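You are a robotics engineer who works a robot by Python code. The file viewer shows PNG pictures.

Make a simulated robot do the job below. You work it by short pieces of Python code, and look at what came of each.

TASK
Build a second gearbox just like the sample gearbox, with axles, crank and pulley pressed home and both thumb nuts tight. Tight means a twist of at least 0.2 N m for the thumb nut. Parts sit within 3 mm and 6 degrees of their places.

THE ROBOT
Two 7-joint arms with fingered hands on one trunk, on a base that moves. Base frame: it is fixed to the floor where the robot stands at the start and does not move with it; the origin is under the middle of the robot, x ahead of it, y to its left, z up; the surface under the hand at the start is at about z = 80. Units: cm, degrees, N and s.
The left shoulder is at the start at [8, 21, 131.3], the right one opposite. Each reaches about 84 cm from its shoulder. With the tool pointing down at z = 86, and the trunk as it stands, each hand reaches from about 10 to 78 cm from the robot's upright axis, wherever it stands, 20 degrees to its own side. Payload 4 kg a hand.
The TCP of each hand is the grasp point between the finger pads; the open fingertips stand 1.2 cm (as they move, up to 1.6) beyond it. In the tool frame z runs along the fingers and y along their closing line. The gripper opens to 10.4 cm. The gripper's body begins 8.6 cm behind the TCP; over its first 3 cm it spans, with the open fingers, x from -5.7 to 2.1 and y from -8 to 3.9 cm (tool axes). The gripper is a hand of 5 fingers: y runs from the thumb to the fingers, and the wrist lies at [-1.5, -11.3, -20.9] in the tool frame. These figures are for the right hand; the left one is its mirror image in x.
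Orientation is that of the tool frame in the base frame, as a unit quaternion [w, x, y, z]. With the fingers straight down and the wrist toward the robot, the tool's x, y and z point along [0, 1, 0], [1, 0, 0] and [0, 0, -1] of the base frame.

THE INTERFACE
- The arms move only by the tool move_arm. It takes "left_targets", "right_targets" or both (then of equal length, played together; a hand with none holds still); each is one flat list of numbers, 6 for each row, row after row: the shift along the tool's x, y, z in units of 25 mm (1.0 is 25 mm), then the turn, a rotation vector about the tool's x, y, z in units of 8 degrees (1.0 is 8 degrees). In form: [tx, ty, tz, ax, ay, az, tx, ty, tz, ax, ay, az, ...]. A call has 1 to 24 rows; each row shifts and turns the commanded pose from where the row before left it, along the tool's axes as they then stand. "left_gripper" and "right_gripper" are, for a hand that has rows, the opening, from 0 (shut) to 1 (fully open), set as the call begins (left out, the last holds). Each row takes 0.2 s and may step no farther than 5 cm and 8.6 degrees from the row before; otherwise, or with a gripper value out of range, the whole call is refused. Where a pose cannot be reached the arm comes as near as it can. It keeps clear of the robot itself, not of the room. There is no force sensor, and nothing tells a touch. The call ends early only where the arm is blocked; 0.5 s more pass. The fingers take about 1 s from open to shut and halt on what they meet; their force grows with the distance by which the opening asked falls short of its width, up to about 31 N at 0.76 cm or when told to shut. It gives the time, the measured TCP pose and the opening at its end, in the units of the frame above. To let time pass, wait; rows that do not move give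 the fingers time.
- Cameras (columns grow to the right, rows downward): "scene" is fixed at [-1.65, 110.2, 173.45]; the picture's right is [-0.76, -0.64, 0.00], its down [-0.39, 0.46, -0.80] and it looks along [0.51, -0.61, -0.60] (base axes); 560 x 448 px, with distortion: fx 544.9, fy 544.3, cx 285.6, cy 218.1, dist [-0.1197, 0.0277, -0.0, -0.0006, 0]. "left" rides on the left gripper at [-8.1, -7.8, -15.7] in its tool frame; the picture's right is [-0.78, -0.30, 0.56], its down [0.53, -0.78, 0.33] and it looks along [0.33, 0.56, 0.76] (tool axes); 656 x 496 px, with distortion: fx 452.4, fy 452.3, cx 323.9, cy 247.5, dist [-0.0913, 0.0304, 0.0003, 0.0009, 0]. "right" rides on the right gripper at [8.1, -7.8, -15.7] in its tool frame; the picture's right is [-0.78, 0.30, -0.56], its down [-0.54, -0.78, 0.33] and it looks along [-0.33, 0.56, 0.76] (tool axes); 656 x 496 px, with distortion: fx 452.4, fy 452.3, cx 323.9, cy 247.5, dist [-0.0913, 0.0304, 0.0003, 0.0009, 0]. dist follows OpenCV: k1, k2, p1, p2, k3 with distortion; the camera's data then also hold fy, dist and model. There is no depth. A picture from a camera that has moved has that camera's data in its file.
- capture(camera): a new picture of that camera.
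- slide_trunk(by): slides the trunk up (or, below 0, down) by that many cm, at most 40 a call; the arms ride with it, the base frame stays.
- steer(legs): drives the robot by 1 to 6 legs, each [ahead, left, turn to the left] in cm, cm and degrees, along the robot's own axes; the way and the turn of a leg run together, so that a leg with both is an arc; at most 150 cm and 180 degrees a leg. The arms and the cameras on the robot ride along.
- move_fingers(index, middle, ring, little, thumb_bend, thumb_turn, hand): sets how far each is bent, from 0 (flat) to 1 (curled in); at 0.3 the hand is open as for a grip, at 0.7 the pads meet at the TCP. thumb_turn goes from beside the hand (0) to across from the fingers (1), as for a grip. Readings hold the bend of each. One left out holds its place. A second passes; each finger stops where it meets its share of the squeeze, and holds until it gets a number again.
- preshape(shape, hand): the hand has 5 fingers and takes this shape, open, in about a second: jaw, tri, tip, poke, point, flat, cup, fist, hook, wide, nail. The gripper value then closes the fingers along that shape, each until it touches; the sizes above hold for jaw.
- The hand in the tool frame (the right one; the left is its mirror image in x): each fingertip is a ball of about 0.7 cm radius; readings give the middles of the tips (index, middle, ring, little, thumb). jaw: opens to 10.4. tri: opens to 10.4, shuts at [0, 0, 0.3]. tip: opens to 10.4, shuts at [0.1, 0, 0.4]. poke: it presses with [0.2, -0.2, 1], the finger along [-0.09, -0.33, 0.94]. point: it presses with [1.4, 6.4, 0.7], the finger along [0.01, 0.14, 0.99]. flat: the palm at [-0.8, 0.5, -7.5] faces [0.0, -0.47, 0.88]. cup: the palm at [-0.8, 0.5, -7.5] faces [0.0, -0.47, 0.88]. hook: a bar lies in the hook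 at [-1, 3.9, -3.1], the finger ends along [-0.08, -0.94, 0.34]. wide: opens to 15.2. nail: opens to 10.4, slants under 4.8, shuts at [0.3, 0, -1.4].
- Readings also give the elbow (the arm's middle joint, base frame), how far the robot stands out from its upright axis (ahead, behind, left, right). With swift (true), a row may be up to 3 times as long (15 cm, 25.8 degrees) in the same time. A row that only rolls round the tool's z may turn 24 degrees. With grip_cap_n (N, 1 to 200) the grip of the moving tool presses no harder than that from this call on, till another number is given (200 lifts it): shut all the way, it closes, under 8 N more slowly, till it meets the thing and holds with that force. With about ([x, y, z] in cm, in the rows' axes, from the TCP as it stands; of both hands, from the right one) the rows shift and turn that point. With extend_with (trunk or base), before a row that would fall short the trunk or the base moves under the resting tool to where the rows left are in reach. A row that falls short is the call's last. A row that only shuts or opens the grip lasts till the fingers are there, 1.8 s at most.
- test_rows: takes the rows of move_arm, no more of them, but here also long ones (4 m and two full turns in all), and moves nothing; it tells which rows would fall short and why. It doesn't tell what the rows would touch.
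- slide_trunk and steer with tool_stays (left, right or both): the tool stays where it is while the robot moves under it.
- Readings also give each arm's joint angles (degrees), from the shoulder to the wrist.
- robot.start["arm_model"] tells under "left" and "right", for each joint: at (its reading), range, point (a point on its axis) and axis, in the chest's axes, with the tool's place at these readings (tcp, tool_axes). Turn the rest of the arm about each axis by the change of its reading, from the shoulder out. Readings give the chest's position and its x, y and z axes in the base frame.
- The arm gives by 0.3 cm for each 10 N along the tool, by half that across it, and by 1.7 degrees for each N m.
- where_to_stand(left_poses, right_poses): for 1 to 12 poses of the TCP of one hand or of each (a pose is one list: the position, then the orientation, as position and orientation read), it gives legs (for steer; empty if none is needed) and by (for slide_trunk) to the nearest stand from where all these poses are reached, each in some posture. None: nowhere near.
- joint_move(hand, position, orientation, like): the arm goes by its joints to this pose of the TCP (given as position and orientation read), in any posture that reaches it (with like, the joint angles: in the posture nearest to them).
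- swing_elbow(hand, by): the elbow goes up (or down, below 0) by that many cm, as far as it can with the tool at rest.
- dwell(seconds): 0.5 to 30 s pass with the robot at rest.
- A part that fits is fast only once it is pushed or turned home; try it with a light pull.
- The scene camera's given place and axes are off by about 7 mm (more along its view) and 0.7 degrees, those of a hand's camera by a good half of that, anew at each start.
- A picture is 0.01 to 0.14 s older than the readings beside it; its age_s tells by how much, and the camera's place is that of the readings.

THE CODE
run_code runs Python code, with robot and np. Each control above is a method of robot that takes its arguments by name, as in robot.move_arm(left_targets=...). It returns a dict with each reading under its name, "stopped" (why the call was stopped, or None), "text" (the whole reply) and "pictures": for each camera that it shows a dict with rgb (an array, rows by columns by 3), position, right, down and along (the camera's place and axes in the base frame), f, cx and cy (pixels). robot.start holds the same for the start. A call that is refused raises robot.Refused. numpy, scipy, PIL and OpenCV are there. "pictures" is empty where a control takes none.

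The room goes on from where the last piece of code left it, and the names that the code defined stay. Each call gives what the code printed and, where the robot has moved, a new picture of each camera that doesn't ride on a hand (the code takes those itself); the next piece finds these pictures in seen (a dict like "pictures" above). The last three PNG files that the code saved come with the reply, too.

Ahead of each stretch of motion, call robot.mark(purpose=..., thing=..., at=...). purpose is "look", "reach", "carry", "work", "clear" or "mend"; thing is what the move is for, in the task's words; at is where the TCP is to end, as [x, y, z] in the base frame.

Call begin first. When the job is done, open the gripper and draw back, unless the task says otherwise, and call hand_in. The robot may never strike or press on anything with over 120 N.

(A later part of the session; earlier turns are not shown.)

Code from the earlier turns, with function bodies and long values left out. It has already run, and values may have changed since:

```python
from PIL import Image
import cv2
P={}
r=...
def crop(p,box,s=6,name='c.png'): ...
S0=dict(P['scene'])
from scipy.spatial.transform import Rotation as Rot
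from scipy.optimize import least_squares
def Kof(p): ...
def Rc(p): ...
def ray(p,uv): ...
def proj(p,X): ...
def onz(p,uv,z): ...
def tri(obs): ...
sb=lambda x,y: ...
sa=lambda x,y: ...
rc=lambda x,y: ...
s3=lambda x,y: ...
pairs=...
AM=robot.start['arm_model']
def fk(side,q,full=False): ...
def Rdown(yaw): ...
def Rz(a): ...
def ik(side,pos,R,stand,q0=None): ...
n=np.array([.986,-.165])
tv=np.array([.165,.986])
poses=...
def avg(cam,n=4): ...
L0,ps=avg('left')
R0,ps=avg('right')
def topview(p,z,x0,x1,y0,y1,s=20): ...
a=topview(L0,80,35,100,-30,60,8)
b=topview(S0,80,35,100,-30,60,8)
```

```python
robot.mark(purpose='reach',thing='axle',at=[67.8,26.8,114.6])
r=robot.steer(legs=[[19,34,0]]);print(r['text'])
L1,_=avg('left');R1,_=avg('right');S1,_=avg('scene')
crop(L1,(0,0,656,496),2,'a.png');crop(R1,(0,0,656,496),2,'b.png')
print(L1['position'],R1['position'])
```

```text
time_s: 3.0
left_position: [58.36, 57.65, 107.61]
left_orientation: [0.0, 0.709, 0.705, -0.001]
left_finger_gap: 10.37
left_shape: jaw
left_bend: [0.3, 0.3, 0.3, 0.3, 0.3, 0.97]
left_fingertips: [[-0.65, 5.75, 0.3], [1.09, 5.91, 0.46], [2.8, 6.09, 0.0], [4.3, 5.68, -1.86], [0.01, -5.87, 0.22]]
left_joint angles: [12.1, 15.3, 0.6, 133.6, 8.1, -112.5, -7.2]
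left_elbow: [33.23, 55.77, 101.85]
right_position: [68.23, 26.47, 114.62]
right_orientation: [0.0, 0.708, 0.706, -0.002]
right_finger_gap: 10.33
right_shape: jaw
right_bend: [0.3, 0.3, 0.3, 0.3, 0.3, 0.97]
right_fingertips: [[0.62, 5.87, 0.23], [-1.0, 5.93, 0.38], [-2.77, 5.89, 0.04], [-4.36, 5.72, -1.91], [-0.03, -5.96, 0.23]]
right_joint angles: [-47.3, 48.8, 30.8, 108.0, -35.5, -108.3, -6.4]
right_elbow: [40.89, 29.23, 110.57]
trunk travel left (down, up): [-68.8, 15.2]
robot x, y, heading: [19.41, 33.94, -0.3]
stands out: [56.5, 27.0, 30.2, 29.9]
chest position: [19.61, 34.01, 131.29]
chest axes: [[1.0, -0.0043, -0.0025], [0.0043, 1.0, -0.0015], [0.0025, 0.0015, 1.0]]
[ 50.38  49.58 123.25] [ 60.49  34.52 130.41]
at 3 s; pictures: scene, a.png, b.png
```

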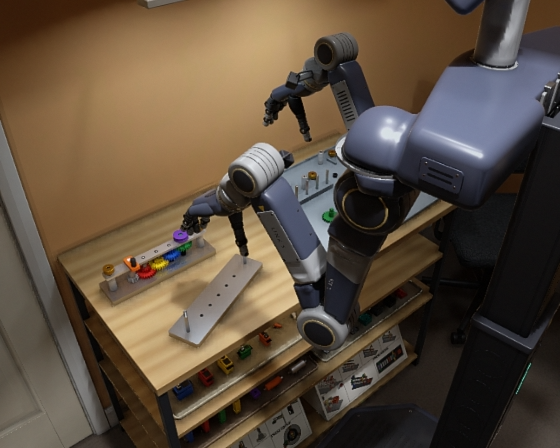

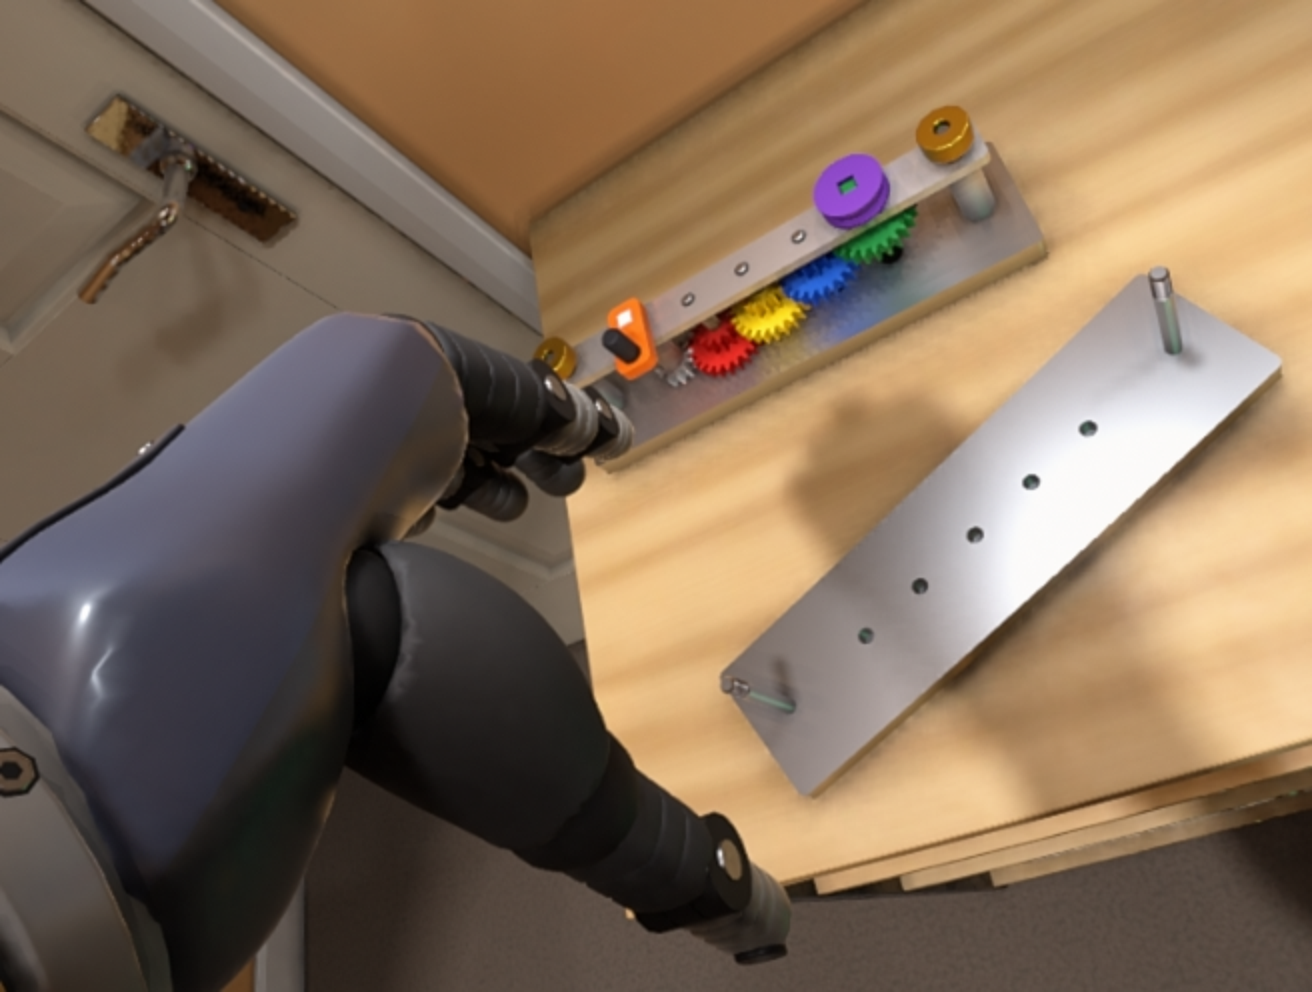

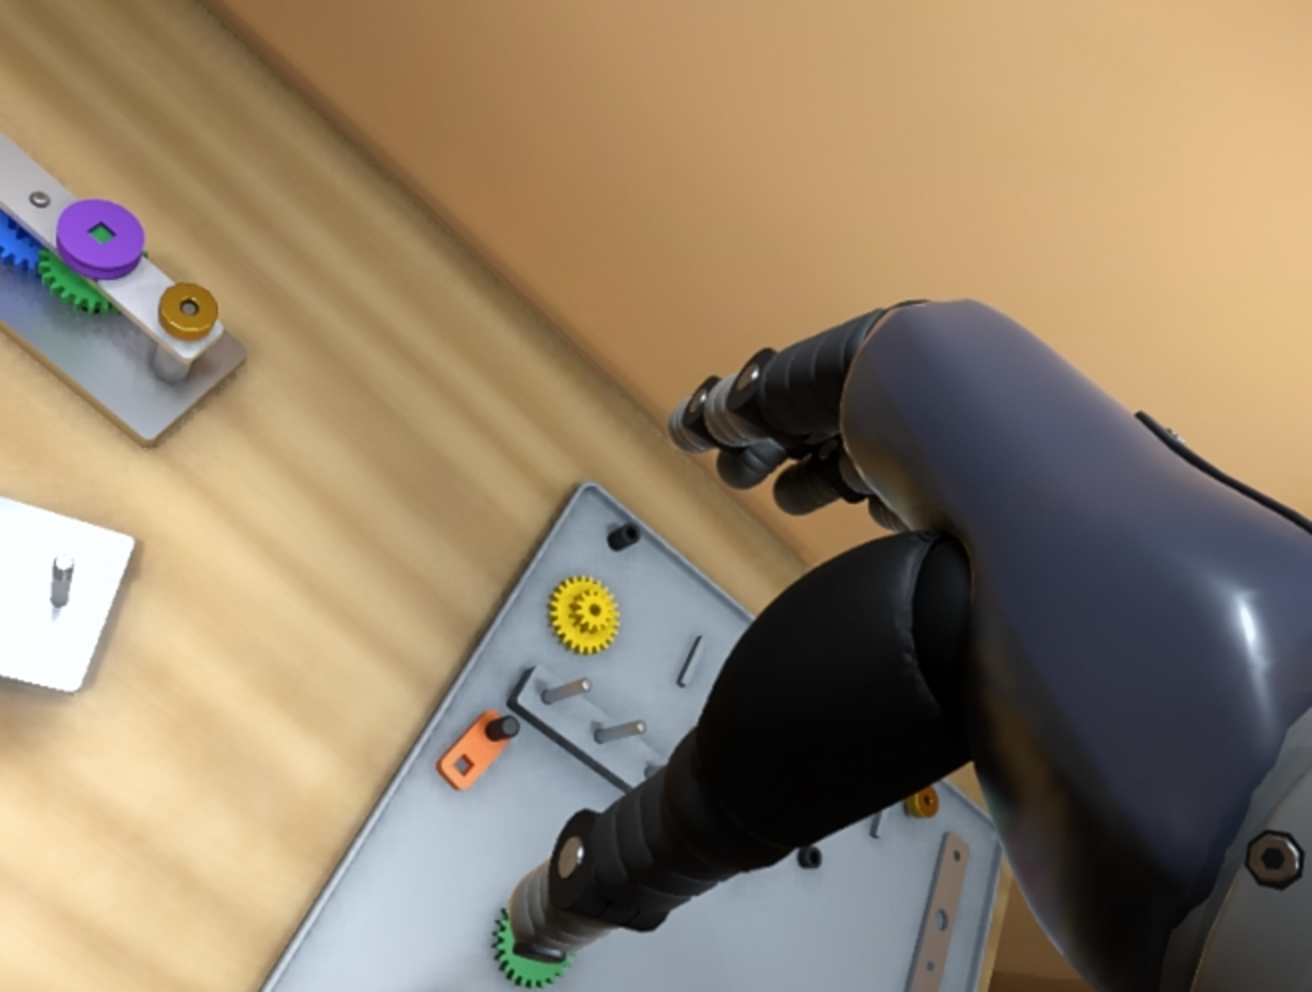

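```python
L1,_=avg('left',10);R1,_=avg('right',10)
crop(L1,(255,40,535,245),5.5,'a.png');crop(L1,(345,120,656,410),4.5,'b.png');crop(R1,(0,60,160,360),4.5,'c.png')
```

```text
at 3 s; pictures: a.png, b.png, c.png
```

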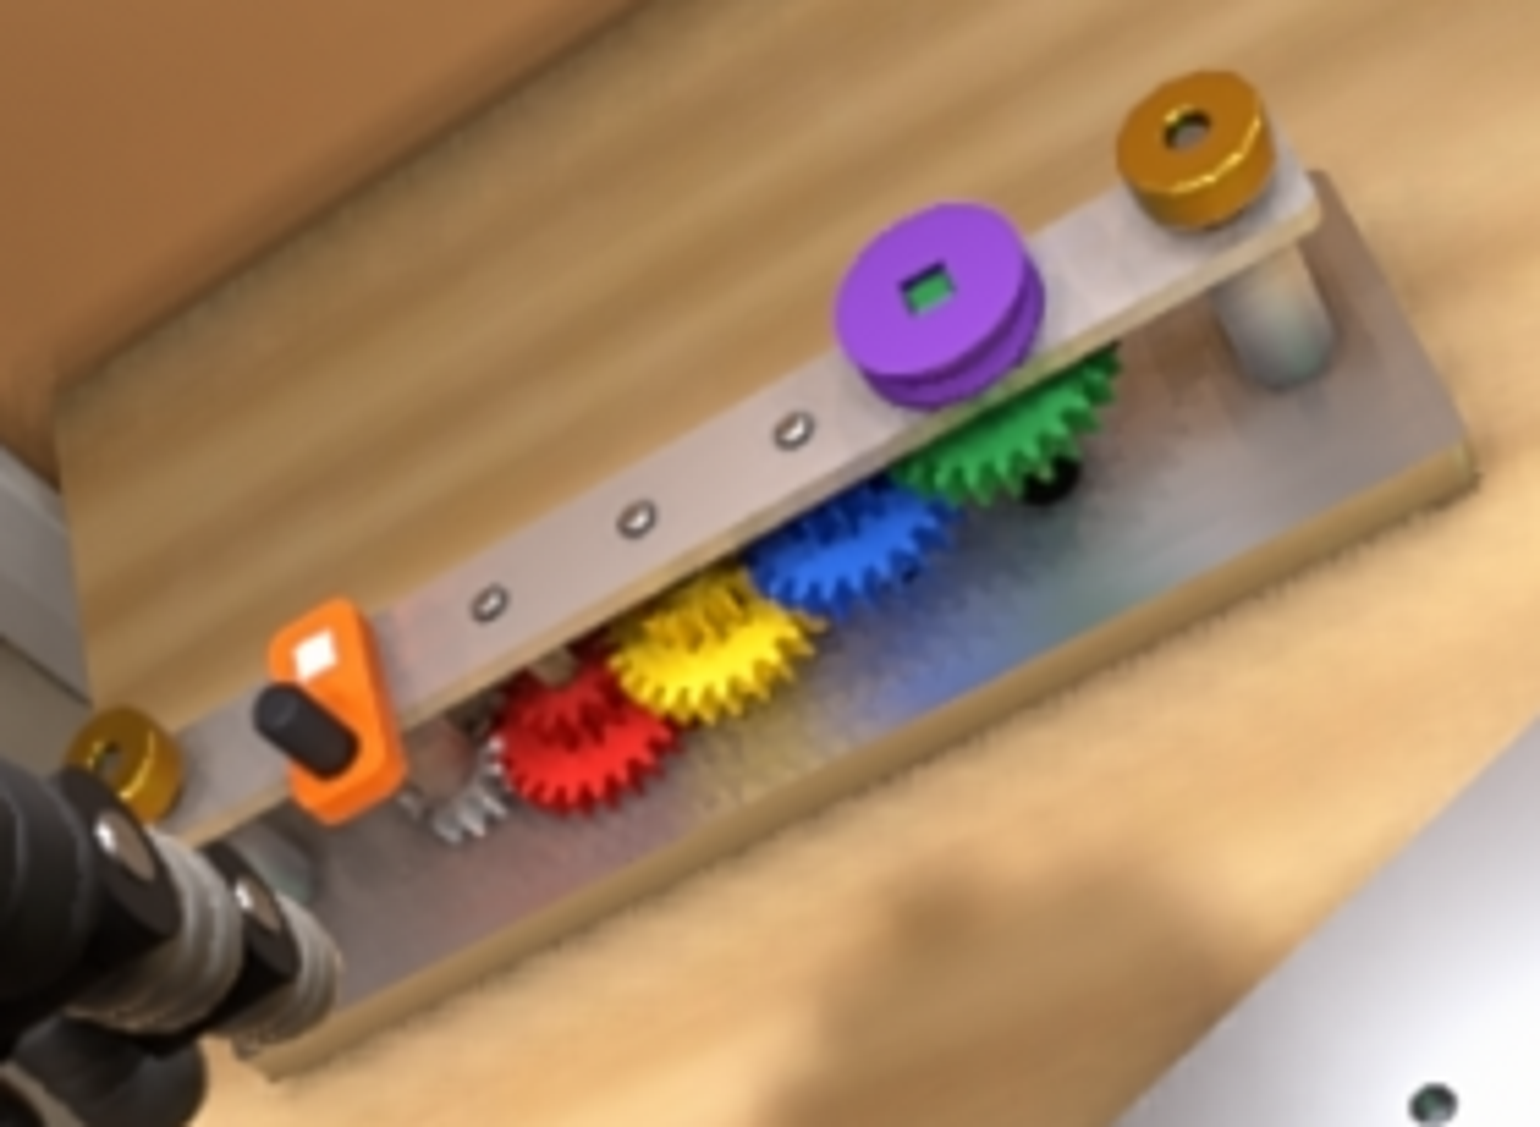

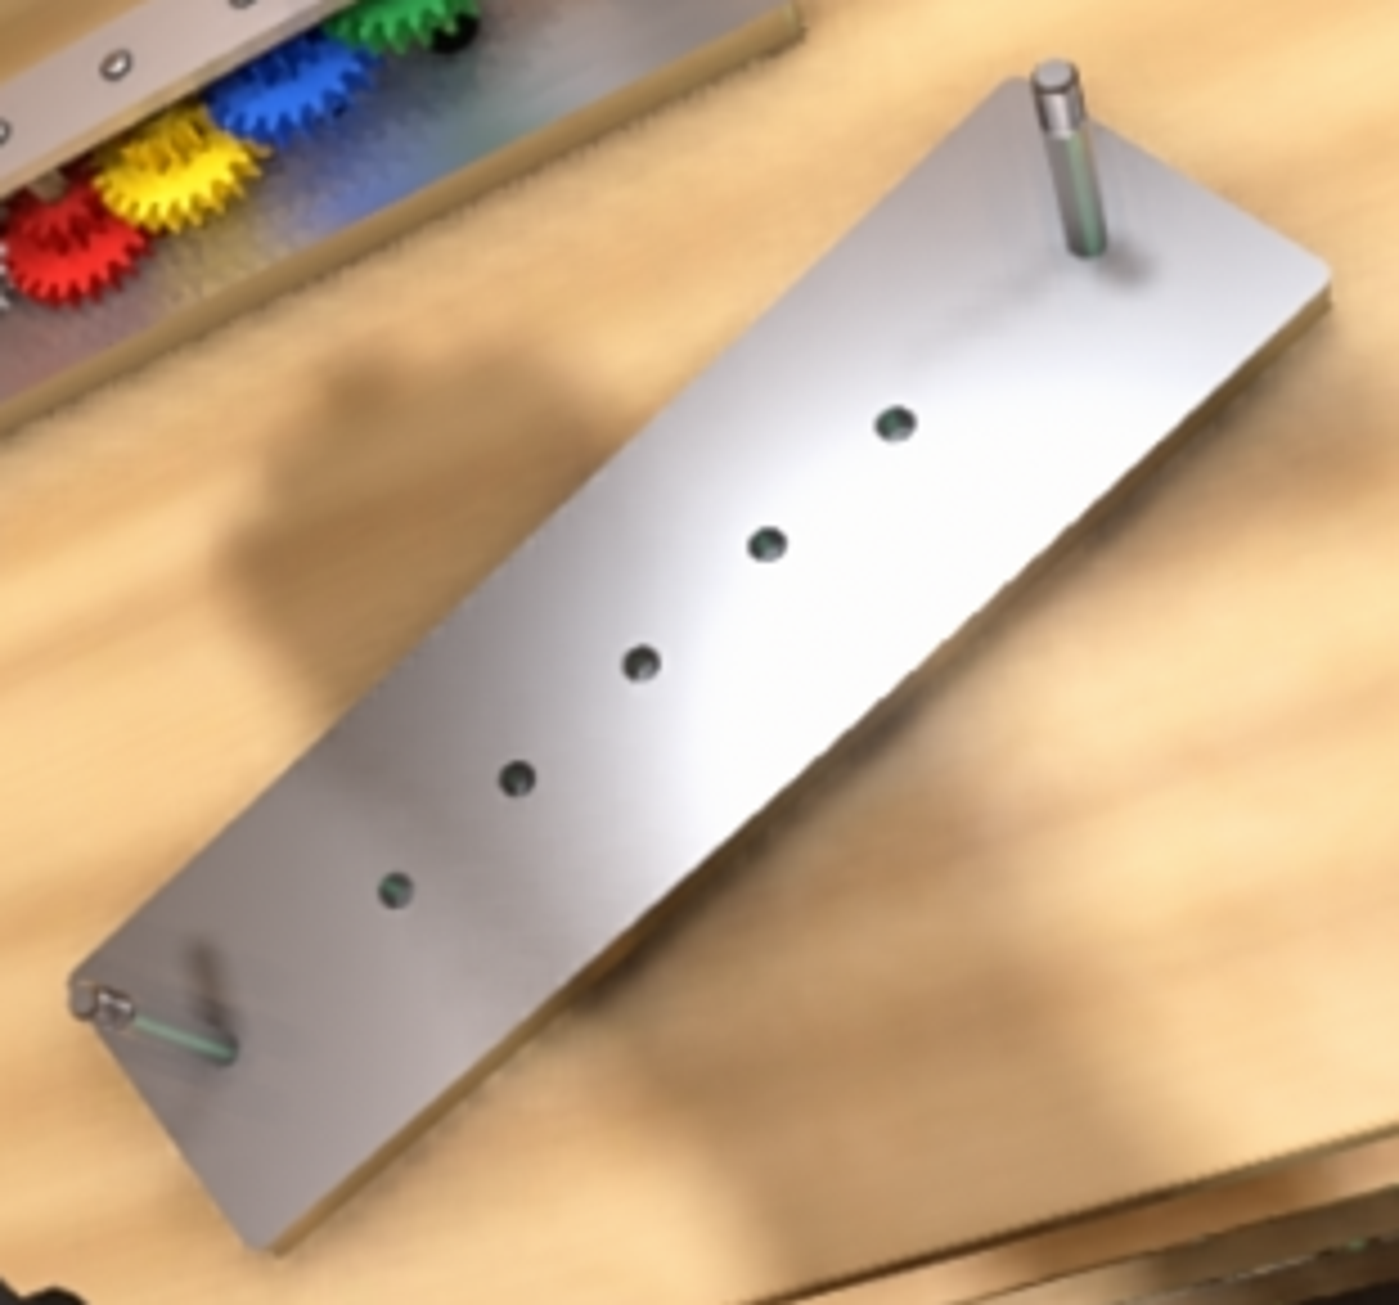

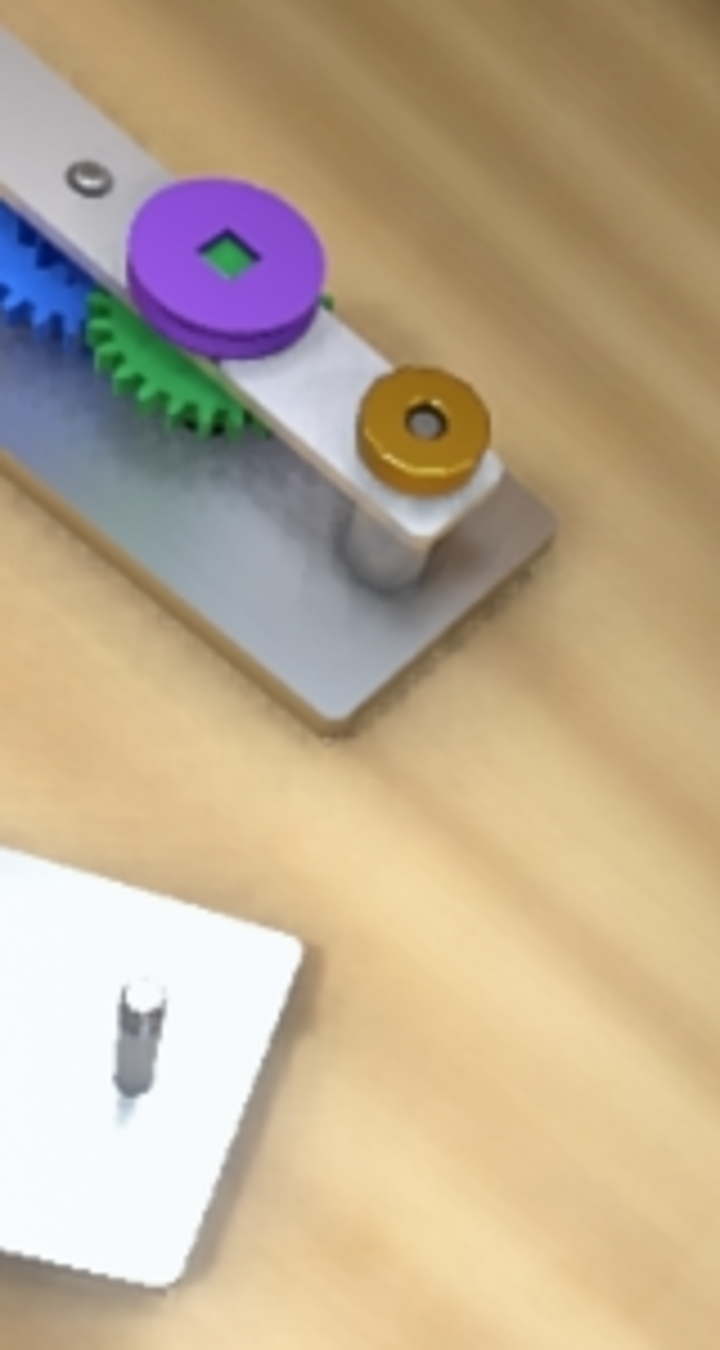

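```python
S0['cam']='scene'
V={'S0':S0,'L0':L0,'R0':R0,'L1':L1,'R1':R1}
OBS={}
def addobs(v,box,s,d,sig=0.4):
    for k,(x,y) in d.items(): OBS[(v,k)]=(np.array([(x+.5)/s-.5+box[0],(y+.5)/s-.5+box[1]]),sig)
addobs('S0',(235,130),7,{k:a for k,(a,b) in pairs.items()});addobs('R0',(0,0),3.5,{k:b for k,(a,b) in pairs.items()})
addobs('L1',(255,40),5.5,{'SnutR':(1187,130),'Spul':(928,287),'Sax2':(490,603),'Sax3':(637,519),'Sax4':(794,430),'Scr':(315,654),'SnutL':(106,752)})
addobs('L1',(345,120),4.5,{'h1':(395,890),'h2':(517,778),'h3':(641,663),'h4':(768,544),'h5':(895,423),'s2':(1054,75),'s1':(82,1000)})
addobs('R1',(0,60),4.5,{'Sax4':(89,178),'Spul':(229,254),'SnutR':(425,421),'s2':(146,993)})
addobs('S0',(90,210),11,{'SnutR':(1193,163),'Spul':(997,264),'Sax2':(584,521),'Sax3':(726,455),'Sax4':(867,387),'Scr':(426,545),'SnutL':(202,636),'h5':(1500,830),'h4':(1412,935),'h3':(1320,1045)})
addobs('S0',(0,0),3,{'h1':(604,946),'h2':(630,915),'s1':(556,936)});addobs('S0',(235,130),7,{'s2':(63,795)})
addobs('L0',(330,0),4,{'yellow':(205,153),'red':(601,641),'blue':(1101,301),'green':(575,356),'white':(936,574),'crankhole':(269,444),'ax1':(204,181),'ax2':(321,97),'ax3':(447,12),'spM':(149,61),'knob':(235,345)})
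addobs('R1',(0,0),2,{'yellow':(595,610),'spM':(632,531),'ax1':(586,685),'ax2':(641,726),'crankhole':(463,766),'knob':(510,725),'nut2':(928,800),'spS':(813,857)},0.6)
CAL={c:np.zeros(6) for c in ('scene','left','right')};VN={}
def corr(p,c=None,n=None):
    c=CAL[p['cam']] if c is None else c
    if n is not None: c=c+n
    R=Rc(p);q=dict(p);q['position']=np.array(p['position'])+R@c[:3];R2=R@Rot.from_rotvec(np.radians(c[3:])).as_matrix()
    q['right'],q['down'],q['along']=R2.T;return q
def CV(v): return corr(V[v],None,VN.get(v))
PT={}
def bundle(extra=None,verbose=True):
    names=sorted({k for v,k in OBS if sum(1 for (v2,k2) in OBS if k2==k)>1});views=sorted({v for v,k in OBS})
    for k in names:
        if k not in PT: PT[k]=tri([(CV(v),o[0]) for (v,k2),o in OBS.items() if k2==k])[0]
    cams=['scene','left','right']
    x0=np.concatenate([CAL[c] for c in cams]+[VN.get(v,np.zeros(6)) for v in views]+[PT[k] for k in names])
    byv={v:[(names.index(k),o[0],o[1]) for (v2,k),o in OBS.items() if v2==v and k in names] for v in views}
    def un(x): return {c:x[6*i:6*i+6] for i,c in enumerate(cams)},{v:x[18+6*i:24+6*i] for i,v in enumerate(views)},x[18+6*len(views):].reshape(-1,3)
    def f(x):
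        C,N,X=un(x);out=[]
        for v in views:
            if byv[v]:
                q=corr(V[v],C[V[v]['cam']],N[v]);idx=[b[0] for b in byv[v]]
                out.append(((proj(q,X[idx])-np.array([b[1] for b in byv[v]]))/np.array([b[2] for b in byv[v]])[:,None]).ravel())
            out.append(N[v]/(np.array([.05]*3+[.1]*3) if V[v]['cam']!='scene' else .001))
        out+= [C['scene']/np.array([.5,.5,.9,.5,.5,.5]),C['left']/np.array([.25,.25,.4,.3,.3,.3]),C['right']/np.array([.25,.25,.4,.3,.3,.3])]
        if extra: out.append(np.array(extra(dict(zip(names,X)),C)))
        return np.concatenate(out)
    s=least_squares(f,x0,loss='soft_l1',f_scale=2.);C,N,X=un(s.x)
    CAL.update(C);VN.update(N);PT.update(dict(zip(names,X)))
    cov=np.linalg.inv(s.jac.T@s.jac);sd=np.sqrt(np.diag(cov))
    if verbose:
        for i,c in enumerate(cams): print(c,C[c],'+-',sd[6*i:6*i+6])
        for v in views:
            e=[np.linalg.norm(proj(CV(v),X[b[0]])[0]-b[1]) for b in byv[v]];print(v,N[v],'rms',np.sqrt(np.mean(np.square(e))).round(2),'max',np.max(e).round(1),names[byv[v][int(np.argmax(e))][0]])
        for i,k in enumerate(names): print(k,X[i],sd[18+6*len(views)+3*i:][:3])
def ex(X,C):
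    o=[]
    for g in [['h1','h2','h3','h4','h5'],['s1','s2'],['ax1','ax2','ax3','ax4','ax5'],['red','yellow','blue'],['nut1','nut2'],['post1','post2'],['Sax2','Sax3','Sax4'],['SnutL','SnutR']]:
        z=np.array([X[k][2] for k in g]);o+=list((z-z.mean())/.02)
    for i in (2,3,4): o+=list((X['h%d'%(i-1)]+X['h%d'%(i+1)]-2*X['h%d'%i])/.01)
    return o
bundle(ex)
d=lambda a,b:np.linalg.norm((PT[a]-PT[b])[:2])
print(d('h1','h5')/4,d('s1','s2'),d('s1','h1'),d('s2','h5'),d('SnutL','SnutR'),d('SnutL','Scr'),d('SnutR','Spul'),d('Scr','Spul')/4)
```

```text
scene [-0.32 -0.22 -1.25 -0.62  0.11 -0.12] +- [0.39 0.39 0.46 0.17 0.17 0.16]
left [ 0.19  0.02 -0.08  0.47  0.03 -0.57] +- [0.21 0.2  0.26 0.21 0.19 0.19]
right [-0.05 -0.07  0.03  0.05 -0.16  0.08] +- [0.21 0.2  0.27 0.18 0.2  0.15]
L0 [ 0.    0.01 -0.02  0.02  0.02  0.04] rms 0.4 max 0.8 ax1
L1 [ 0.01 -0.01  0.02  0.02 -0.02 -0.1 ] rms 0.29 max 0.6 h1
R0 [ 0.01 -0.02  0.01  0.05  0.04  0.05] rms 0.21 max 0.5 green
R1 [-0.01  0.02 -0.01 -0.04 -0.06 -0.04] rms 0.42 max 0.8 crankhole
S0 [-0. -0. -0. -0.  0. -0.] rms 3.09 max 12.0 h1
Sax2 [87.48 58.42 86.47] [0.32 0.26 0.31]
Sax3 [86.86 54.9  86.47] [0.31 0.26 0.31]
Sax4 [86.23 51.33 86.47] [0.31 0.25 0.31]
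Scr [88.12 61.97 87.76] [0.33 0.27 0.32]
SnutL [89.09 67.12 88.29] [0.32 0.28 0.31]
SnutR [84.66 42.55 88.3 ] [0.3  0.24 0.3 ]
Spul [85.58 47.75 88.11] [0.3  0.24 0.31]
ax1 [78.97 14.79 86.43] [0.28 0.25 0.3 ]
ax2 [78.51 10.6  86.43] [0.28 0.25 0.3 ]
ax3 [77.92  6.44 86.44] [0.28 0.26 0.3 ]
ax4 [77.39  2.26 86.44] [0.28 0.26 0.3 ]
ax5 [76.82 -1.89 86.44] [0.29 0.26 0.3 ]
blue [59.52 -0.83 82.09] [0.26 0.25 0.31]
crankhole [73.39 17.69 81.01] [0.28 0.25 0.31]
green [66.53  9.49 83.53] [0.28 0.25 0.32]
h1 [68.31 59.99 77.21] [0.3  0.26 0.41]
h2 [69.24 56.19 77.21] [0.31 0.25 0.41]
h3 [70.18 52.38 77.2 ] [0.31 0.25 0.41]
h4 [71.11 48.57 77.2 ] [0.32 0.24 0.41]
h5 [72.05 44.76 77.2 ] [0.32 0.25 0.41]
knob [76.05 16.8  82.84] [0.29 0.25 0.32]
nut1 [83.15 -2.99 82.03] [0.33 0.28 0.35]
nut2 [ 86.42 -17.74  82.03] [0.35 0.31 0.36]
plateh [ 59.31 -19.66  80.83] [0.3  0.32 0.43]
post1 [81.6   2.94 84.59] [0.31 0.27 0.34]
post2 [ 86.52 -11.63  84.59] [0.35 0.3  0.34]
pulley [56.54 -7.01 81.3 ] [0.27 0.26 0.37]
red [59.33 13.24 82.09] [0.25 0.24 0.31]
s1 [65.4  64.27 87.73] [0.26 0.25 0.29]
s2 [71.31 39.95 87.73] [0.27 0.23 0.29]
spM [91.9  13.74 82.24] [0.33 0.28 0.34]
spS [78.4  -8.42 81.17] [0.32 0.28 0.35]
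white [52.93  7.09 86.42] [0.25 0.23 0.31]
yellow [85.57 14.09 82.09] [0.31 0.27 0.31]
3.920771177570936 25.027360319643332 5.177186498138305 4.865359565052604 24.961012213942674 5.235423747533616 5.27942049212002 3.611592990588909
at 3 s; pictures: none, as the robot has not moved
```

```python
addobs('S0',(90,210),11,{'h4':(1500,830),'h3':(1412,935),'h2':(1320,1045)});addobs('S0',(0,0),3,{'h5':(702,828)})
for k in ['h1','h2','h3','h4','h5']: PT.pop(k)
bundle(ex)
print(d('h1','h5')/4,d('s1','s2'),d('s1','h1'),d('s2','h5'),d('SnutL','SnutR'),d('SnutL','Scr'),d('SnutR','Spul'),d('Scr','Spul')/4)
a=topview(CV('R0'),80.3,42,96,-28,24,26);Image.fromarray(a).save('a.png')
```

```text
scene [-0.26 -0.18 -1.16 -0.68  0.09 -0.07] +- [0.37 0.38 0.46 0.16 0.16 0.16]
left [ 0.09 -0.   -0.14  0.31  0.16 -0.41] +- [0.2  0.2  0.26 0.2  0.19 0.18]
right [-0.05 -0.01  0.17 -0.   -0.28  0.08] +- [0.21 0.19 0.27 0.18 0.21 0.15]
L0 [ 0.01  0.02 -0.01  0.01  0.01  0.05] rms 0.39 max 0.7 ax1
L1 [-0.   -0.02  0.01  0.02  0.01 -0.1 ] rms 0.16 max 0.4 s2
R0 [ 0.01 -0.02  0.01  0.03  0.04  0.04] rms 0.21 max 0.6 green
R1 [-0.01  0.02 -0.01 -0.03 -0.07 -0.03] rms 0.44 max 0.8 spM
S0 [-0. -0. -0. -0.  0. -0.] rms 0.26 max 0.6 green
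Sax2 [87.45 58.45 86.32] [0.31 0.26 0.31]
Sax3 [86.83 54.92 86.32] [0.31 0.25 0.31]
Sax4 [86.18 51.35 86.32] [0.3  0.25 0.31]
Scr [88.07 62.   87.63] [0.33 0.26 0.32]
SnutL [89.04 67.16 88.17] [0.32 0.28 0.3 ]
SnutR [84.59 42.55 88.17] [0.29 0.24 0.3 ]
Spul [85.53 47.76 87.96] [0.3  0.24 0.31]
ax1 [78.95 14.79 86.2 ] [0.28 0.25 0.3 ]
ax2 [78.48 10.6  86.2 ] [0.28 0.25 0.3 ]
ax3 [77.9   6.43 86.21] [0.28 0.25 0.3 ]
ax4 [77.36  2.25 86.2 ] [0.28 0.26 0.3 ]
ax5 [76.79 -1.9  86.2 ] [0.29 0.26 0.3 ]
blue [59.47 -0.86 81.84] [0.26 0.25 0.31]
crankhole [73.35 17.7  80.79] [0.28 0.25 0.31]
green [66.51  9.5  83.29] [0.28 0.24 0.32]
h1 [66.61 59.17 81.21] [0.27 0.24 0.3 ]
h2 [67.45 55.66 81.21] [0.27 0.24 0.3 ]
h3 [68.29 52.15 81.21] [0.27 0.23 0.3 ]
h4 [69.13 48.64 81.21] [0.27 0.23 0.3 ]
h5 [69.97 45.14 81.21] [0.28 0.23 0.31]
knob [76.   16.82 82.64] [0.29 0.25 0.32]
nut1 [83.15 -3.01 81.75] [0.33 0.27 0.35]
nut2 [ 86.4  -17.76  81.74] [0.34 0.31 0.35]
plateh [ 59.3  -19.73  80.49] [0.3  0.31 0.43]
post1 [81.59  2.93 84.32] [0.31 0.26 0.34]
post2 [ 86.49 -11.64  84.33] [0.35 0.29 0.34]
pulley [56.52 -7.04 81.  ] [0.27 0.26 0.37]
red [59.3  13.26 81.84] [0.25 0.24 0.31]
s1 [65.34 64.37 87.61] [0.26 0.25 0.29]
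s2 [71.24 39.95 87.61] [0.27 0.22 0.29]
spM [91.88 13.74 81.98] [0.33 0.27 0.34]
spS [78.38 -8.44 80.89] [0.32 0.28 0.35]
white [52.9   7.09 86.19] [0.25 0.23 0.31]
yellow [85.54 14.1  81.85] [0.31 0.26 0.31]
3.6081605573125777 25.125958952563725 5.352611804430518 5.340784994060945 25.003339961624313 5.242153513443111 5.29052412008913 3.617722163039009
at 3 s; pictures: a.png
```

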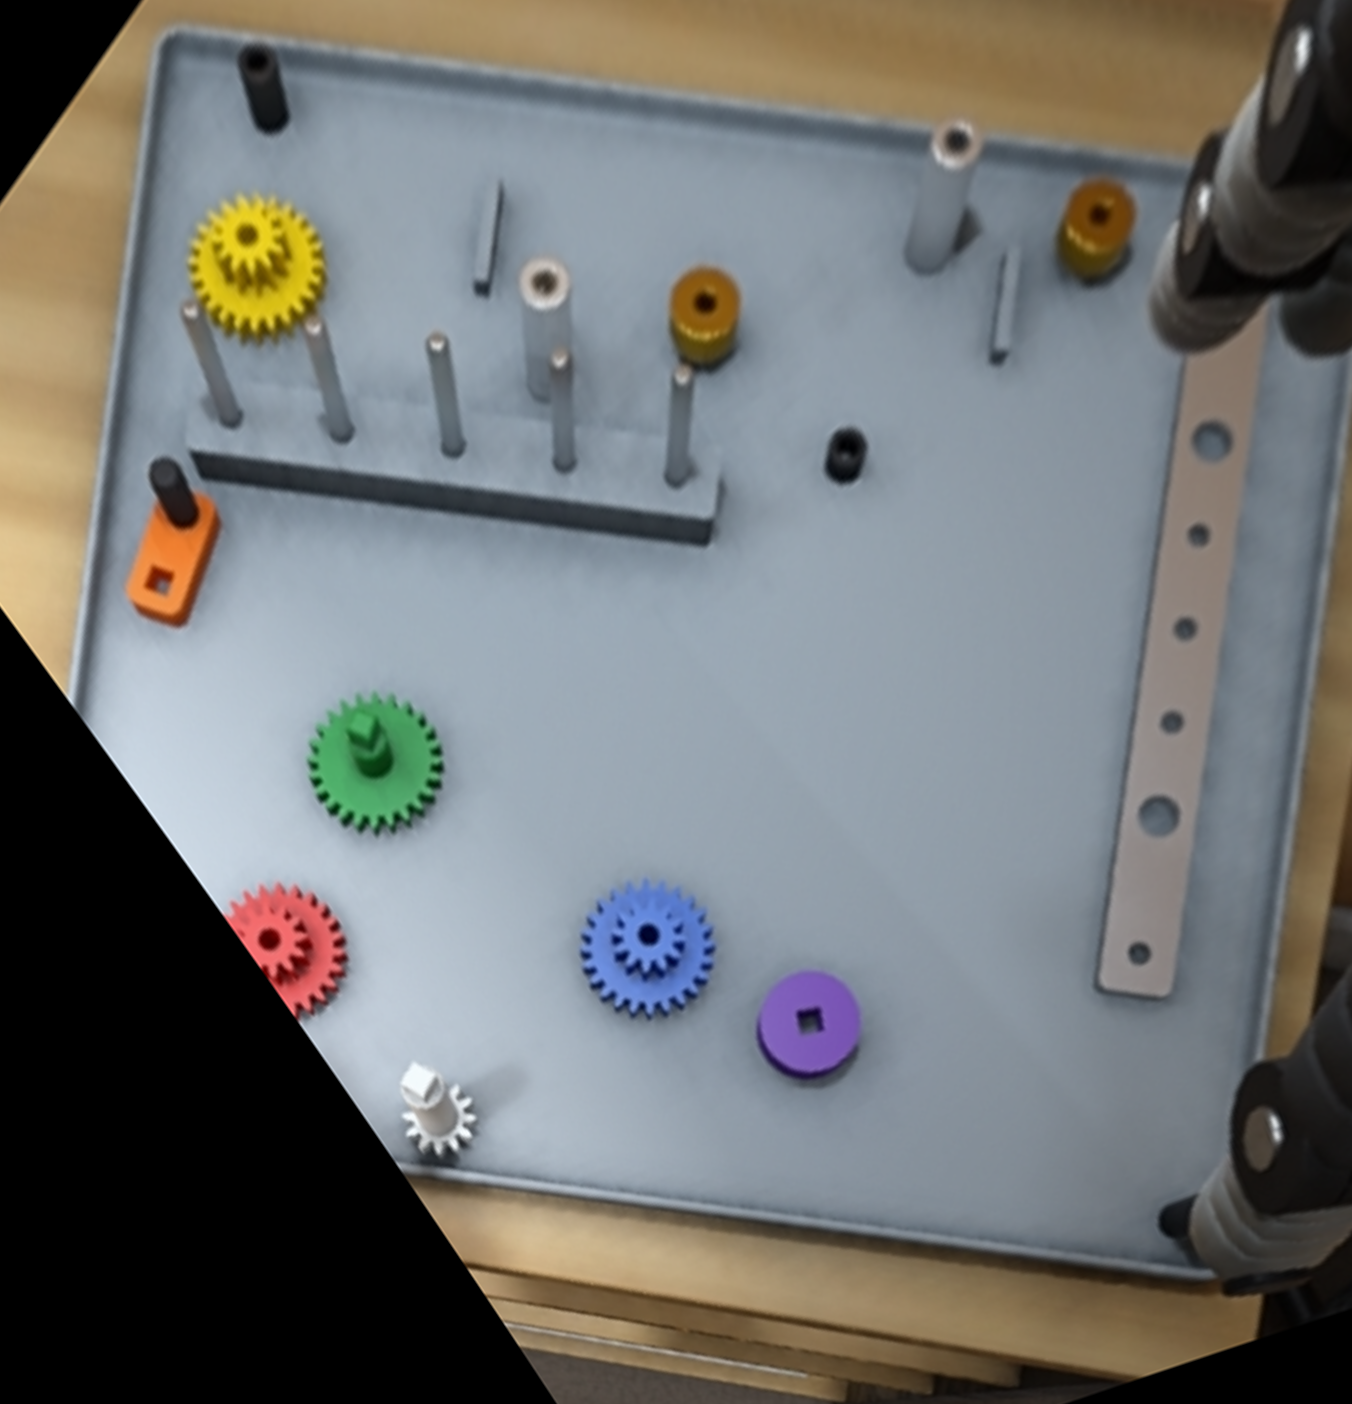

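```python
last=r
def q2R(q): return Rot.from_quat([q[1],q[2],q[3],q[0]]).as_matrix()
def R2q(R): q=Rot.from_matrix(R).as_quat();return [q[3],q[0],q[1],q[2]]
def meas(side,r_=None):
    r_=r_ or last;return np.array(r_[side+'_position']),q2R(r_[side+'_orientation'])
MOUNT={}
for s_,v in (('left','L1'),('right','R1')):
    out=[]
    for v,rr in ((v[0]+'0',robot.start),(v,last)):
        p_,R_=meas(s_,rr);out.append((R_.T@(V[v]['position']-p_),R_.T@Rc(V[v])));print(s_,out[-1][0],np.round(out[-1][1].T,4).tolist())
    MOUNT[s_]=(np.array([-8.1 if s_=='left' else 8.1,-7.8,-15.7]),Rot.from_matrix([o[1] for o in out]).mean().as_matrix())
def camat(side,p,R):
    q=dict(L0 if side=='left' else R0);q['position']=p+R@MOUNT[side][0];q['right'],q['down'],q['along']=(R@MOUNT[side][1]).T;return q
st=(19.0,34,-0.3,121.3)
tgt=np.array([68.3,52.1,84.])
res=[]
for hd in (-65,-75,-85,-95):
  for pit in (-28,-35):
    for roll in (-50,-25,0,25,50):
        dv=np.array([np.cos(np.radians(pit))*np.cos(np.radians(hd)),np.cos(np.radians(pit))*np.sin(np.radians(hd)),np.sin(np.radians(pit))])
        C=tgt-41*dv
        rt=np.cross(dv,[0,0,1]);rt/=np.linalg.norm(rt);dn=np.cross(dv,rt)
        Rv=np.array([rt,dn,dv]).T@Rot.from_euler('z',roll,degrees=True).as_matrix()
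        Rcam=Rv@Rot.from_euler('yx',[-15,-8],degrees=True).as_matrix()
        Rt=Rcam@MOUNT['left'][1].T;pt=C-Rt@MOUNT['left'][0]
        e,q=ik('left',pt,Rt,st)
        if e<.1: print(hd,pit,roll,'cam',C.round(0),'tcp',pt.round(0),'z',Rt[:,2].round(1),'y',Rt[:,1].round(1),q.round(0),proj(camat('left',pt,Rt),[PT['s1'],PT['h1'],PT['s2']]).round(0).tolist())
```

```text
left [ -8.28  -7.75 -15.56] [[-0.7767, -0.2956, 0.5562], [0.5338, -0.7777, 0.3321], [0.3344, 0.5548, 0.7618]]
left [ -8.14  -7.96 -15.62] [[-0.7756, -0.2975, 0.5567], [0.5358, -0.7766, 0.3314], [0.3337, 0.5553, 0.7617]]
right [  7.94  -7.9  -15.67] [[-0.7741, 0.298, -0.5586], [-0.5375, -0.7756, 0.3311], [-0.3345, 0.5565, 0.7605]]
right [  7.98  -7.81 -15.79] [[-0.777, 0.2953, -0.5559], [-0.5336, -0.7775, 0.3328], [-0.334, 0.5552, 0.7617]]
-65 -28 -50 cam [ 53.  85. 103.] tcp [57. 73. 88.] z [-0.2 -0.9 -0.4] y [ 1.  -0.2 -0.2] [  79.   38.  -37.   55.   85. -108.  -20.] [[385.0, 180.0], [375.0, 217.0], [528.0, 142.0]]
-65 -28 -25 cam [ 53.  85. 103.] tcp [60. 75. 88.] z [-0.2 -0.8 -0.6] y [ 0.9 -0.4  0.1] [  71.   44.  -33.   47.   85. -108.  -45.] [[389.0, 205.0], [396.0, 242.0], [503.0, 111.0]]
-65 -28 0 cam [ 53.  85. 103.] tcp [63. 75. 90.] z [-0.1 -0.6 -0.8] y [ 0.7 -0.6  0.4] [  68.   49.  -36.   44.   90. -106.  -67.] [[403.0, 226.0], [426.0, 257.0], [468.0, 95.0]]
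-65 -28 25 cam [ 53.  85. 103.] tcp [65. 75. 92.] z [ 0.1 -0.5 -0.9] y [ 0.5 -0.8  0.5] [  67.   52.  -39.   47.   94. -106.  -86.] [[425.0, 239.0], [459.0, 258.0], [428.0, 96.0]]
-65 -28 50 cam [ 53.  85. 103.] tcp [67. 74. 95.] z [ 0.3 -0.4 -0.9] y [ 0.1 -0.9  0.4] [  72.   57.  -53.   56.  107. -101. -103.] [[451.0, 241.0], [491.0, 245.0], [393.0, 113.0]]
-65 -35 -50 cam [ 54.  83. 108.] tcp [57. 73. 91.] z [-0.2 -0.8 -0.5] y [ 1.  -0.1 -0.2] [  84.   40.  -46.   67.   86. -106.  -10.] [[368.0, 196.0], [372.0, 221.0], [539.0, 134.0]]
-65 -35 -25 cam [ 54.  83. 108.] tcp [60. 74. 91.] z [-0.2 -0.7 -0.7] y [ 0.9 -0.4  0.1] [  74.   45.  -39.   59.   85. -106.  -35.] [[380.0, 227.0], [394.0, 247.0], [509.0, 100.0]]
-65 -35 0 cam [ 54.  83. 108.] tcp [63. 75. 92.] z [-0.1 -0.5 -0.8] y [ 0.8 -0.6  0.3] [  69.   50.  -37.   55.   87. -106.  -57.] [[404.0, 249.0], [426.0, 262.0], [468.0, 82.0]]
-65 -35 25 cam [ 54.  83. 108.] tcp [66. 74. 95.] z [ 0.  -0.4 -0.9] y [ 0.5 -0.8  0.3] [  65.   53.  -37.   57.   89. -106.  -76.] [[436.0, 259.0], [462.0, 263.0], [423.0, 85.0]]
-65 -35 50 cam [ 54.  83. 108.] tcp [67. 73. 97.] z [ 0.3 -0.3 -0.9] y [ 0.1 -0.9  0.3] [  69.   57.  -48.   63.   99. -102.  -94.] [[470.0, 256.0], [496.0, 248.0], [384.0, 105.0]]
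-75 -28 -50 cam [ 59.  87. 103.] tcp [61. 75. 88.] z [-0.4 -0.8 -0.4] y [ 0.9 -0.3 -0.2] [  68.   55.  -52.   30.  100. -106.  -32.] [[406.0, 208.0], [385.0, 230.0], [514.0, 126.0]]
-75 -28 -25 cam [ 59.  87. 103.] tcp [64. 76. 88.] z [-0.3 -0.7 -0.6] y [ 0.8 -0.5  0.1] [  58.   62.  -51.   15.  103. -107.  -61.] [[420.0, 221.0], [410.0, 250.0], [484.0, 103.0]]
-75 -28 0 cam [ 59.  87. 103.] tcp [67. 76. 90.] z [-0.2 -0.6 -0.8] y [ 0.6 -0.7  0.4] [  51.   67.  -43.    8.   97. -109.  -86.] [[439.0, 228.0], [442.0, 258.0], [446.0, 96.0]]
-75 -28 25 cam [ 59.  87. 103.] tcp [69. 75. 92.] z [ 0.  -0.5 -0.9] y [ 0.3 -0.8  0.5] [  53.   68.  -55.   17.  109. -108. -103.] [[459.0, 225.0], [475.0, 252.0], [409.0, 105.0]]
-75 -28 50 cam [ 59.  87. 103.] tcp [70. 74. 95.] z [ 0.2 -0.4 -0.9] y [-0.  -0.9  0.4] [  58.   68.  -58.   32.  113. -106. -117.] [[477.0, 215.0], [503.0, 233.0], [380.0, 129.0]]
-75 -35 -50 cam [ 60.  85. 108.] tcp [61. 74. 91.] z [-0.4 -0.8 -0.5] y [ 0.9 -0.3 -0.2] [  71.   53.  -48.   46.   92. -106.  -21.] [[388.0, 224.0], [381.0, 234.0], [525.0, 117.0]]
-75 -35 -25 cam [ 60.  85. 108.] tcp [64. 75. 91.] z [-0.3 -0.6 -0.7] y [ 0.9 -0.5  0.1] [  60.   57.  -35.   36.   84. -109.  -48.] [[410.0, 243.0], [408.0, 255.0], [489.0, 91.0]]
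-75 -35 0 cam [ 60.  85. 108.] tcp [67. 75. 92.] z [-0.2 -0.5 -0.8] y [ 0.6 -0.7  0.3] [  59.   65.  -55.   31.  104. -104.  -71.] [[439.0, 252.0], [442.0, 264.0], [446.0, 83.0]]
-75 -35 25 cam [ 60.  85. 108.] tcp [69. 74. 95.] z [-0.  -0.4 -0.9] y [ 0.3 -0.9  0.3] [  59.   70.  -65.   34.  115. -102.  -92.] [[470.0, 247.0], [478.0, 257.0], [404.0, 94.0]]
-75 -35 50 cam [ 60.  85. 108.] tcp [71. 73. 97.] z [ 0.2 -0.3 -0.9] y [-0.  -0.9  0.3] [  61.   71.  -64.   44.  115. -101. -108.] [[496.0, 231.0], [508.0, 237.0], [371.0, 121.0]]
-85 -35 -50 cam [ 65.  86. 108.] tcp [65. 75. 91.] z [-0.5 -0.7 -0.5] y [ 0.9 -0.5 -0.2] [  54.   68.  -58.   14.  102. -109.  -40.] [[412.0, 249.0], [391.0, 245.0], [510.0, 101.0]]
-85 -35 50 cam [ 65.  86. 108.] tcp [74. 72. 97.] z [ 0.2 -0.3 -0.9] y [-0.2 -0.9  0.3] [  43.   78.  -59.   15.  109. -112. -125.] [[520.0, 201.0], [519.0, 224.0], [359.0, 138.0]]
at 3 s; pictures: none, as the robot has not moved
```

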